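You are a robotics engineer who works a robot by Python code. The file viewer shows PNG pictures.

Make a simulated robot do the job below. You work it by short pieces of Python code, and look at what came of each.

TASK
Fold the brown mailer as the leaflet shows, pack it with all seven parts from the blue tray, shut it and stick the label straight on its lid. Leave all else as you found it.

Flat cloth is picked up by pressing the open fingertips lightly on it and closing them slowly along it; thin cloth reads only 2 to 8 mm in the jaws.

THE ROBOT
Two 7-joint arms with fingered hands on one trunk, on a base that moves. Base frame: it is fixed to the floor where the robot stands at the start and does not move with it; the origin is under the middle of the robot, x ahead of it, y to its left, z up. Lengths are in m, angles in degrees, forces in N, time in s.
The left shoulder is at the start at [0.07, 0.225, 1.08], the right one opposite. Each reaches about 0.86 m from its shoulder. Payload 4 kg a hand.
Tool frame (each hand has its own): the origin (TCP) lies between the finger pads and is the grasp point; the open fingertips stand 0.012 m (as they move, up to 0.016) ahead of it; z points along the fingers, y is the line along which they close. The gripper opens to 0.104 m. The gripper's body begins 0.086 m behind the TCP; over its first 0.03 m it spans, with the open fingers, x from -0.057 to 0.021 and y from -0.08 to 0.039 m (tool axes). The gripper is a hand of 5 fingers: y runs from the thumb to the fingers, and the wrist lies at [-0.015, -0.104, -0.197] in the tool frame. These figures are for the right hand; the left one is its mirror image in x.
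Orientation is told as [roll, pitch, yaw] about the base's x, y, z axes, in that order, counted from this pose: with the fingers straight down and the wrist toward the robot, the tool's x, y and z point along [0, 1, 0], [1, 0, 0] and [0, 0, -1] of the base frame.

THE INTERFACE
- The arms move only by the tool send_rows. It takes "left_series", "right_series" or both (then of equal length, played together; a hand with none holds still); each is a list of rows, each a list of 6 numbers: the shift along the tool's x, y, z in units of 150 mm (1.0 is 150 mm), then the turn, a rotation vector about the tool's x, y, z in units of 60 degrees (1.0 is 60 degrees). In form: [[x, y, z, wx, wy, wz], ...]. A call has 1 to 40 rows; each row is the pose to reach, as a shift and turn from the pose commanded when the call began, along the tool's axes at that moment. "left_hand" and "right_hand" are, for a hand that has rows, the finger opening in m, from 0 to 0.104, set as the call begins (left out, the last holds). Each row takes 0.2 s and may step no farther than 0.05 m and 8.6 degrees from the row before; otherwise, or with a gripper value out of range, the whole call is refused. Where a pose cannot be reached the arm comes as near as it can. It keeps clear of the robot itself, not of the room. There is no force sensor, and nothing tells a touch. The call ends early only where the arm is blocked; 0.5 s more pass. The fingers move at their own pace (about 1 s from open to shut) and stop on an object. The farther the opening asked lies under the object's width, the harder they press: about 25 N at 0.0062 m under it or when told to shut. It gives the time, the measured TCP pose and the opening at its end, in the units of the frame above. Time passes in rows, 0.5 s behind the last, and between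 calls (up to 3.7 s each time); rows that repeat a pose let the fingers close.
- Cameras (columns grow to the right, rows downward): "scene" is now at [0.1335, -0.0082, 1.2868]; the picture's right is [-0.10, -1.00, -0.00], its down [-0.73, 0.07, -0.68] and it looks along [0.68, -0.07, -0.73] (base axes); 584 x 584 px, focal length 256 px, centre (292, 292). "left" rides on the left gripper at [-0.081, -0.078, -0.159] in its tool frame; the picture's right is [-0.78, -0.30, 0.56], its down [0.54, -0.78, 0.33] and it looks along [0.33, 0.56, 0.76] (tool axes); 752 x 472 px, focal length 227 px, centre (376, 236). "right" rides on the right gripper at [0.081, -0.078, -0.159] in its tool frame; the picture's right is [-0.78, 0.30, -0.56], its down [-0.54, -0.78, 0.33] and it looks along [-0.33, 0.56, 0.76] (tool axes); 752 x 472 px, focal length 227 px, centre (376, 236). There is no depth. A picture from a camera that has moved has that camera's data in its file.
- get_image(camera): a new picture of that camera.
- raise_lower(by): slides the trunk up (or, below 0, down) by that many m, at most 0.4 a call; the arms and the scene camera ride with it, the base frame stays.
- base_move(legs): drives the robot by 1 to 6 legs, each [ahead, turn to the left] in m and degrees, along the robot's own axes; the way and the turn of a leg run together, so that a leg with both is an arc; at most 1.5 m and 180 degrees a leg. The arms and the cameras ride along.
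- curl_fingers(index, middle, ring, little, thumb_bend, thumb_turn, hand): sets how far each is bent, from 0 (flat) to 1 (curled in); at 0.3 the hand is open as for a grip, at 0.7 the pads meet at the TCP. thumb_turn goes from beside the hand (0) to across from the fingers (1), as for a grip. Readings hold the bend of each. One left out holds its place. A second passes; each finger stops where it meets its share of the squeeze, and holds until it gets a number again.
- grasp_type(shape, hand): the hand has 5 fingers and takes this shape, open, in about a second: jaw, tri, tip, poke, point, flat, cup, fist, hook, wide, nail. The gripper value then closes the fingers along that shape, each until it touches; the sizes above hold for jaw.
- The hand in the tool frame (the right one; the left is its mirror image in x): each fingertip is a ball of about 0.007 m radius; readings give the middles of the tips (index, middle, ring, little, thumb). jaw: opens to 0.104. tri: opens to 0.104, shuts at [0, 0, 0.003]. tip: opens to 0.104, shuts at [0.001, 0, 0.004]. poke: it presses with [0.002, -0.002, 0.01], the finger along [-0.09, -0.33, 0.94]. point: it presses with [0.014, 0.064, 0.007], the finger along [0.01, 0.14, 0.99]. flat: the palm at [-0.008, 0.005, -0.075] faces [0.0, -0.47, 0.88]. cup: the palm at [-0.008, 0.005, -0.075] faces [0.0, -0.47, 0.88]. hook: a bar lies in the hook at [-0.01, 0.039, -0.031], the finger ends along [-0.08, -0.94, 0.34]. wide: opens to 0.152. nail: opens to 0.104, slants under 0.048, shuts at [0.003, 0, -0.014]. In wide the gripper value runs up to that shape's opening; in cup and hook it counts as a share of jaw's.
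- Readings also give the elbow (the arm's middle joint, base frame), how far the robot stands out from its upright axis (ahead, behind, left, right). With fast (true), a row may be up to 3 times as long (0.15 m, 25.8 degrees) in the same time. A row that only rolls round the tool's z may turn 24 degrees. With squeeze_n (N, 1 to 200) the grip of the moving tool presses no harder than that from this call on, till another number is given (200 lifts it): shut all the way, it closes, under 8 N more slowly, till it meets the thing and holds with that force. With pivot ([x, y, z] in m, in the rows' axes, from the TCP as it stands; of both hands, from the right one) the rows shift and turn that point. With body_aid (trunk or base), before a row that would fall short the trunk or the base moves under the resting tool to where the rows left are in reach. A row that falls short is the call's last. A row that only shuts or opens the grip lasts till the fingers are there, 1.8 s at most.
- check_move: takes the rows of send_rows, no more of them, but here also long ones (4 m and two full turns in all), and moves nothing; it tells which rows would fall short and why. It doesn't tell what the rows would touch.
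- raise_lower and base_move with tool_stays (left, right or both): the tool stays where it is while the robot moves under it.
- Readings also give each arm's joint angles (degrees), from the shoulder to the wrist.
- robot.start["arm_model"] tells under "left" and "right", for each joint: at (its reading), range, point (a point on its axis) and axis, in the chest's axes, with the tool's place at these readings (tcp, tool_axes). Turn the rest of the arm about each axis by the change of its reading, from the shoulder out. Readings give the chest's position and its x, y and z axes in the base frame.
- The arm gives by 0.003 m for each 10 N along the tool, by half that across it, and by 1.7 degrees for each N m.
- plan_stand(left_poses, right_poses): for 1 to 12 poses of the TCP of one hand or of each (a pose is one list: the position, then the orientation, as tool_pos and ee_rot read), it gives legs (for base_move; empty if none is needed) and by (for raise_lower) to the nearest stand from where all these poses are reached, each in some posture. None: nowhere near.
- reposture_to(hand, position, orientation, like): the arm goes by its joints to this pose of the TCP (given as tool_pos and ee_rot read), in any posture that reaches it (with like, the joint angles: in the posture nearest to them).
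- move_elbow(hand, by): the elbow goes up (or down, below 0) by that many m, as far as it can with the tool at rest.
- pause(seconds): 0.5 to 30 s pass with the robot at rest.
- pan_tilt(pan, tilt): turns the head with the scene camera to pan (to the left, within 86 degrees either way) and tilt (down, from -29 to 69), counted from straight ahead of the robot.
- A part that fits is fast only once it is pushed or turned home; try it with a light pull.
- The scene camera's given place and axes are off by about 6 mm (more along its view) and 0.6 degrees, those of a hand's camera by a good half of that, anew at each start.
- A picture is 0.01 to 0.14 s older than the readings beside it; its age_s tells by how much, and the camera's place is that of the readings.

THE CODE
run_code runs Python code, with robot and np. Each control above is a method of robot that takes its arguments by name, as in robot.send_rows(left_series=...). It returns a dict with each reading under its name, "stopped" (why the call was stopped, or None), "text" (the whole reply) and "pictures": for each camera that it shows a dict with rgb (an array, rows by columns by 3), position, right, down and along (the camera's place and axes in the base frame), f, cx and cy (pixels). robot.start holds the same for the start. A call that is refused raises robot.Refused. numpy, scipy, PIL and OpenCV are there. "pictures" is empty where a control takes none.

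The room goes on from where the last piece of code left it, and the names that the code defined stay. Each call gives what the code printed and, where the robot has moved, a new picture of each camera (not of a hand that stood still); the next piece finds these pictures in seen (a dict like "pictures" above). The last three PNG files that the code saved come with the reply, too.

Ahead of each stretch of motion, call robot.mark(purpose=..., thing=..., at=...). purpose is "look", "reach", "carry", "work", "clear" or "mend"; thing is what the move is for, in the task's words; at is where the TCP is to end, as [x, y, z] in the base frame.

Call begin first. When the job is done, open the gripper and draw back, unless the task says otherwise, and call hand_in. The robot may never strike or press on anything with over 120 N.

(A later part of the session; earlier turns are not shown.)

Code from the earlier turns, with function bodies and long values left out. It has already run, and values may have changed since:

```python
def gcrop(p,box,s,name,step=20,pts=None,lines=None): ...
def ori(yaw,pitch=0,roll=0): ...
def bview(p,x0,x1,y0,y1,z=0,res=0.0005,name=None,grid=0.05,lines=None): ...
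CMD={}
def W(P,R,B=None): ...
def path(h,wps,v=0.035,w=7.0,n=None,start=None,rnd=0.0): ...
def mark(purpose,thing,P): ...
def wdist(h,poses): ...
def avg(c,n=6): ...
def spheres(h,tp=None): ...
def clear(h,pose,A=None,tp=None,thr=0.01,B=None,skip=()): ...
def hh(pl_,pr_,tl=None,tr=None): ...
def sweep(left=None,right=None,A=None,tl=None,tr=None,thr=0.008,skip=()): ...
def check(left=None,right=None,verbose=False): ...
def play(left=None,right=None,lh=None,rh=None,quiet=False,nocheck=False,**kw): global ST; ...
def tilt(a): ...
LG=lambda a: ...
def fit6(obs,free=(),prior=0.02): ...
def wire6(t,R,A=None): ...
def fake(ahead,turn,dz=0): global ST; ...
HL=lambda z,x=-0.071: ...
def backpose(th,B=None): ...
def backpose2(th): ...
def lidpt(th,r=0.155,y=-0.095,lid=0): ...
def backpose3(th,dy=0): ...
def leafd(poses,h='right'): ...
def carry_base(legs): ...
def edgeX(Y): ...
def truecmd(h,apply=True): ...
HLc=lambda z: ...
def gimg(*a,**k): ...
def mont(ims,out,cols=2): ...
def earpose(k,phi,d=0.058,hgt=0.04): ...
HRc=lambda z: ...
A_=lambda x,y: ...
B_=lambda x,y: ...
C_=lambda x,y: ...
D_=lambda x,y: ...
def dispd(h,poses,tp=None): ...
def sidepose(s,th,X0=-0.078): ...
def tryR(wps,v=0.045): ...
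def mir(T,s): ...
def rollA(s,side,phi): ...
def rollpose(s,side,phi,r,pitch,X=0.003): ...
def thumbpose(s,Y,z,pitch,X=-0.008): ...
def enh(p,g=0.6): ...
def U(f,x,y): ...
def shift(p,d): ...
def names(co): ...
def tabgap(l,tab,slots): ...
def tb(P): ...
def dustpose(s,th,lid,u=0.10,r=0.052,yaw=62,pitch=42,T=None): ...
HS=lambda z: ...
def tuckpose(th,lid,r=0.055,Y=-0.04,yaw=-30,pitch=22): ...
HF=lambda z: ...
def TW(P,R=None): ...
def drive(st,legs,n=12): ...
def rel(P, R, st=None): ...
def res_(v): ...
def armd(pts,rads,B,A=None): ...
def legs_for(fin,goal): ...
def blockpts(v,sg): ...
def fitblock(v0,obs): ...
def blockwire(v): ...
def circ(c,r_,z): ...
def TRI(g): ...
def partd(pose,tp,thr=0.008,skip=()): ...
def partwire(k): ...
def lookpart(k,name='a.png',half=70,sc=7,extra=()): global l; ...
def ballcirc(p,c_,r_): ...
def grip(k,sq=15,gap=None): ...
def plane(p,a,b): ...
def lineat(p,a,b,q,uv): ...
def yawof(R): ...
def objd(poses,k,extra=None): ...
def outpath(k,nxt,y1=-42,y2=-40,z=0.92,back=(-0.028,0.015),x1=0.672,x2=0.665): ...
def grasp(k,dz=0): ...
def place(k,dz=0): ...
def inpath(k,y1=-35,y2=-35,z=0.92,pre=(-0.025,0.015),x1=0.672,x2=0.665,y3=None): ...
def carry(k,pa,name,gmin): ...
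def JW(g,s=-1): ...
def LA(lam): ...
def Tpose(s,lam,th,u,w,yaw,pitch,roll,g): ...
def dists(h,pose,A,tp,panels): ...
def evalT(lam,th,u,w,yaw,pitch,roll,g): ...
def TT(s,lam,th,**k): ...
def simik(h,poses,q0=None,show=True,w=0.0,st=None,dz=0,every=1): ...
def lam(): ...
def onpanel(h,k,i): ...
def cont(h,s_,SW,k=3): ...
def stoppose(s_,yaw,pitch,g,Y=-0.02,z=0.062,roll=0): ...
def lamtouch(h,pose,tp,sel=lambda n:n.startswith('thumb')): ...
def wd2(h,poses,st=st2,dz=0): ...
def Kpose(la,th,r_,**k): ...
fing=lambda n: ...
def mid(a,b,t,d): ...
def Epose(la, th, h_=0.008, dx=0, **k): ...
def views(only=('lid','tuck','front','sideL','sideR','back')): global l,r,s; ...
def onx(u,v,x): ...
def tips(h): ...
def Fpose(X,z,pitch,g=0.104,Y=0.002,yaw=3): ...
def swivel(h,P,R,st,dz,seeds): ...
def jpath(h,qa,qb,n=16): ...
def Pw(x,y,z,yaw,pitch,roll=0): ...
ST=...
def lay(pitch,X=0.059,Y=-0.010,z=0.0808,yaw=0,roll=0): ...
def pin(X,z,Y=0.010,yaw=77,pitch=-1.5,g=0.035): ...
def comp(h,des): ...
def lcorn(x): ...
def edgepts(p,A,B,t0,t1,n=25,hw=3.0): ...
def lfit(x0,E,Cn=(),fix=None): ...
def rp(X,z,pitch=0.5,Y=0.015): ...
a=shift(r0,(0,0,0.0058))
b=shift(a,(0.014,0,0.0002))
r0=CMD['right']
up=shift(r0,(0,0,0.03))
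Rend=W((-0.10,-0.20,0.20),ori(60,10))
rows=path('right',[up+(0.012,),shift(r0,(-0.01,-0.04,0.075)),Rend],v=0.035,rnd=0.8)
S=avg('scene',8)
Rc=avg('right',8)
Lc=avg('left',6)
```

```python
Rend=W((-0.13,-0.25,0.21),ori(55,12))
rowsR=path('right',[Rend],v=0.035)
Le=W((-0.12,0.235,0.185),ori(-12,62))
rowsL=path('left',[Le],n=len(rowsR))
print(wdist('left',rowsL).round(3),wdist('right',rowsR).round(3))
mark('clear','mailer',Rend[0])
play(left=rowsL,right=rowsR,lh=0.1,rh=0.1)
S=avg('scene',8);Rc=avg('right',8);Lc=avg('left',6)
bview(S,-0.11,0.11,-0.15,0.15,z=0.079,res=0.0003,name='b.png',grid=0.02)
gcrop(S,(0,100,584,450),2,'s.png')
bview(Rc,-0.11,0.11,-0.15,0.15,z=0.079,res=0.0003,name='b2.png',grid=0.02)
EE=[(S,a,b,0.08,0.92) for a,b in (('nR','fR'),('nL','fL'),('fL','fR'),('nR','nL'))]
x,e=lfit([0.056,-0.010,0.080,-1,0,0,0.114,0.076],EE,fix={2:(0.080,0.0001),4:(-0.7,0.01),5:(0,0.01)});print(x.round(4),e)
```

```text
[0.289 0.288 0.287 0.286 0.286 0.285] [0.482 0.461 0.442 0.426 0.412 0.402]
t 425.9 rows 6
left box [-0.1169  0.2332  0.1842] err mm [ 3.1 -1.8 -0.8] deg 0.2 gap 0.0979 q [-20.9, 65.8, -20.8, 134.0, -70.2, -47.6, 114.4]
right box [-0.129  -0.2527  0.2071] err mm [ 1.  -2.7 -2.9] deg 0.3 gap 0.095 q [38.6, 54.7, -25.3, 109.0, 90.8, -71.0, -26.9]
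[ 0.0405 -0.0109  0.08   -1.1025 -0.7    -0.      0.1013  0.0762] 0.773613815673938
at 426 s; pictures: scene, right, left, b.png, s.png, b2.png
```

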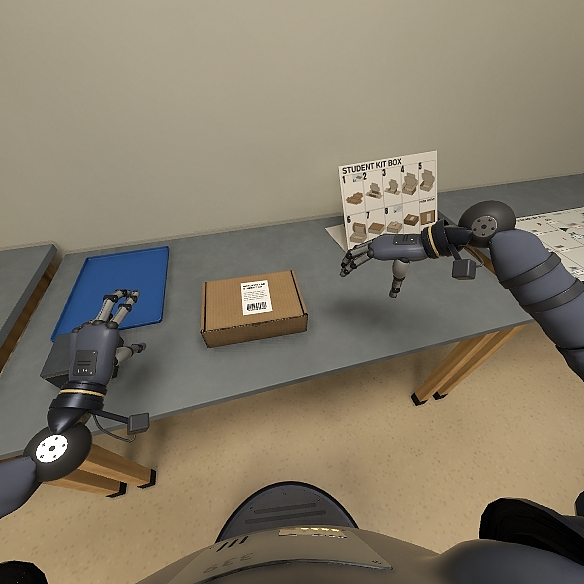

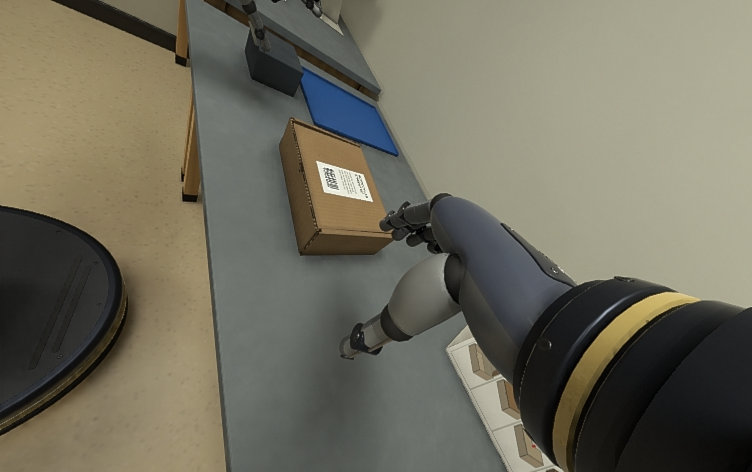

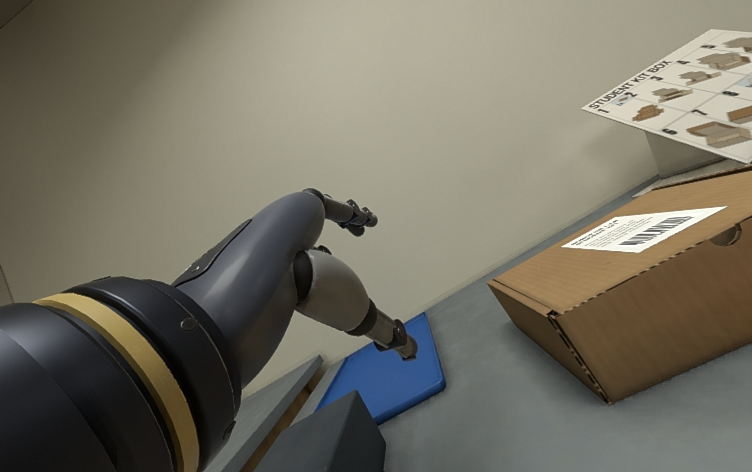

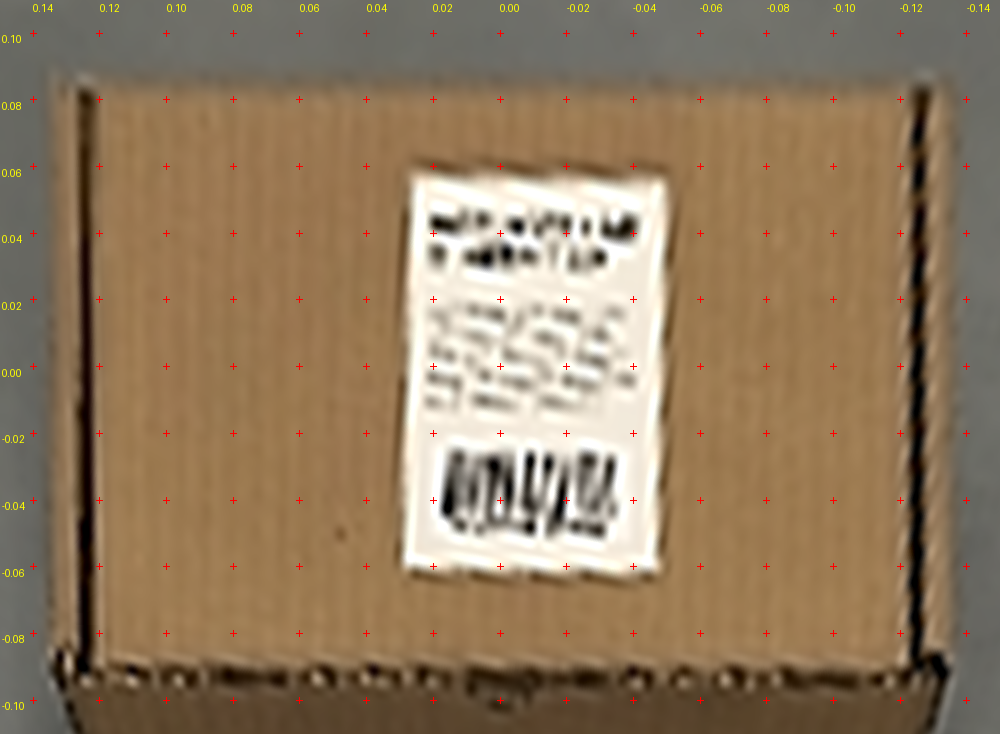

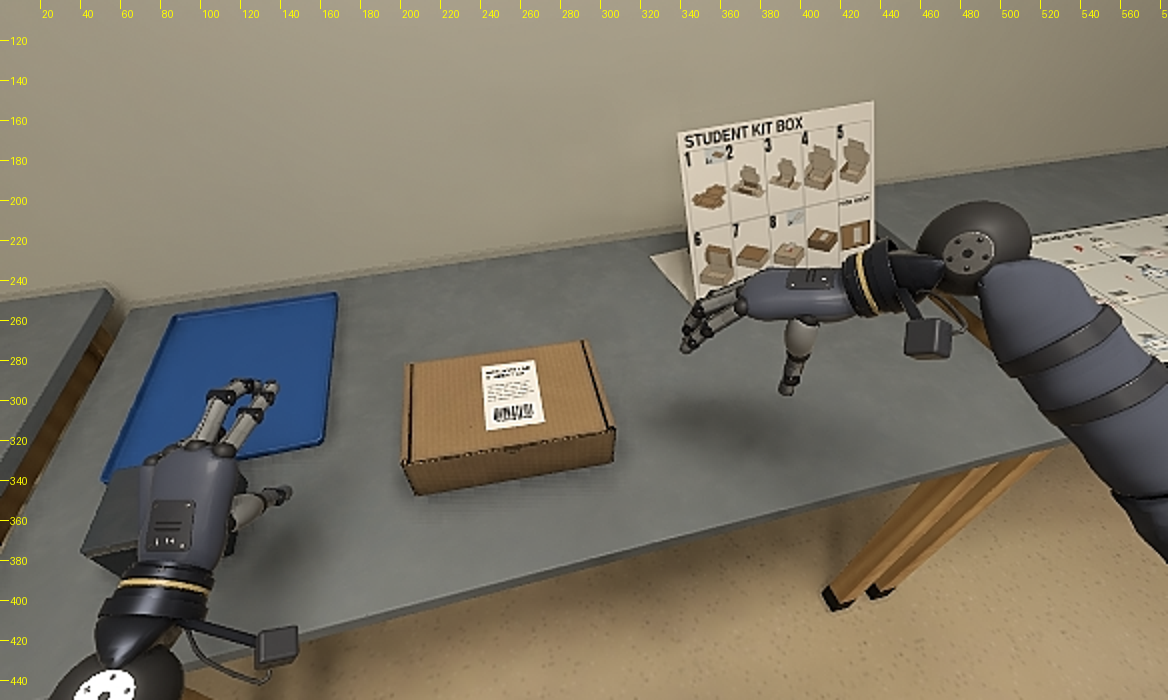

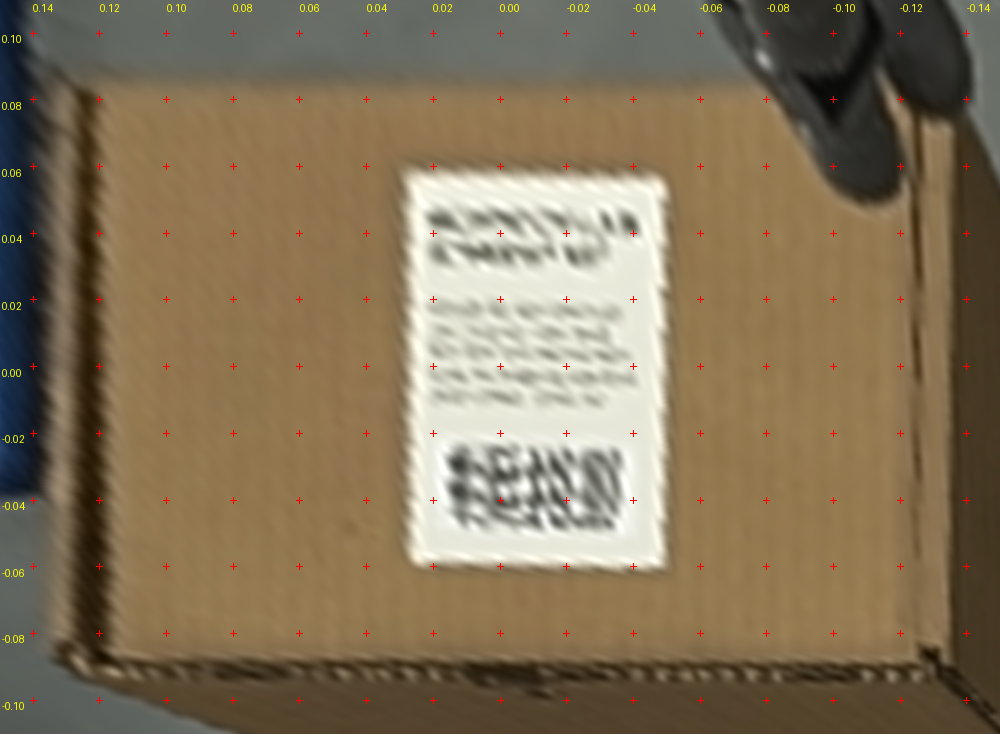

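```python
S=avg('scene',16)
gcrop(S,(335,145,445,250),10,'s.png',step=0)
Lc=avg('left',10);gcrop(Lc,(575,20,752,170),6,'l.png',step=0)
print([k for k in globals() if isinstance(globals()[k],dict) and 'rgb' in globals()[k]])
import glob,os;print(sorted(glob.glob('*.png')))
```

```text
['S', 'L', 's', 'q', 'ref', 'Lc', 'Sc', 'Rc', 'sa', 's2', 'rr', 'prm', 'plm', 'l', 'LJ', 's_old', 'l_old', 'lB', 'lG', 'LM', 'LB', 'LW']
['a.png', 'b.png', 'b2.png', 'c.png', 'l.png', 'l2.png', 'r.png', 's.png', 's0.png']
at 426 s; pictures: s.png, l.png
```

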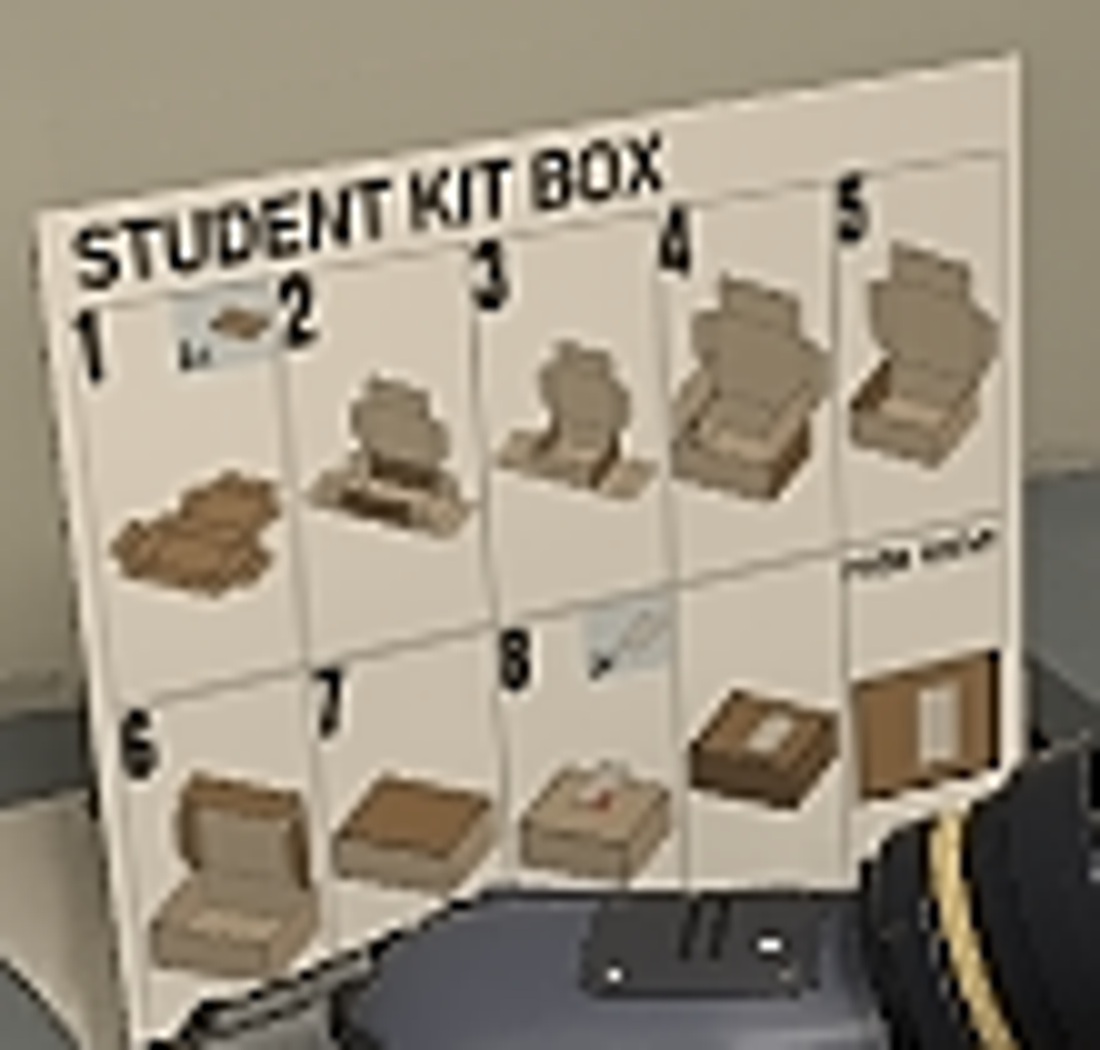

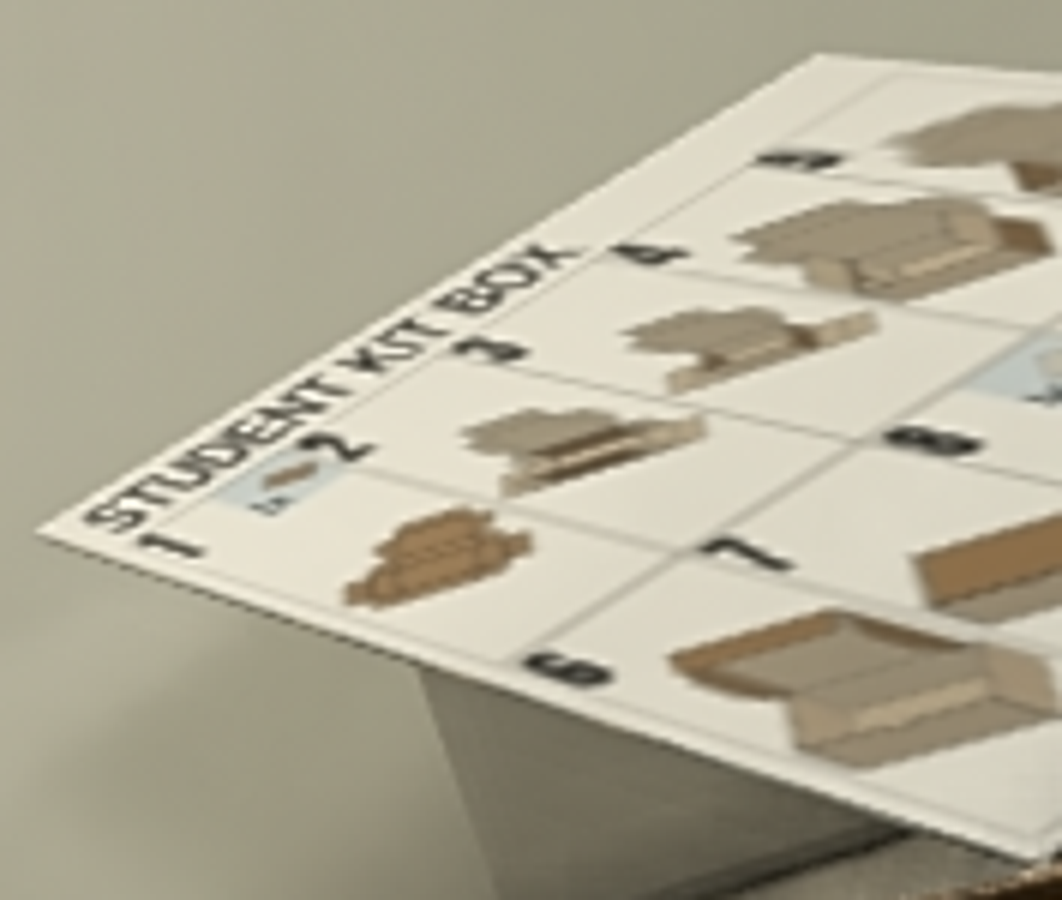

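Request:
hand_in()

```text
Handed in.
```

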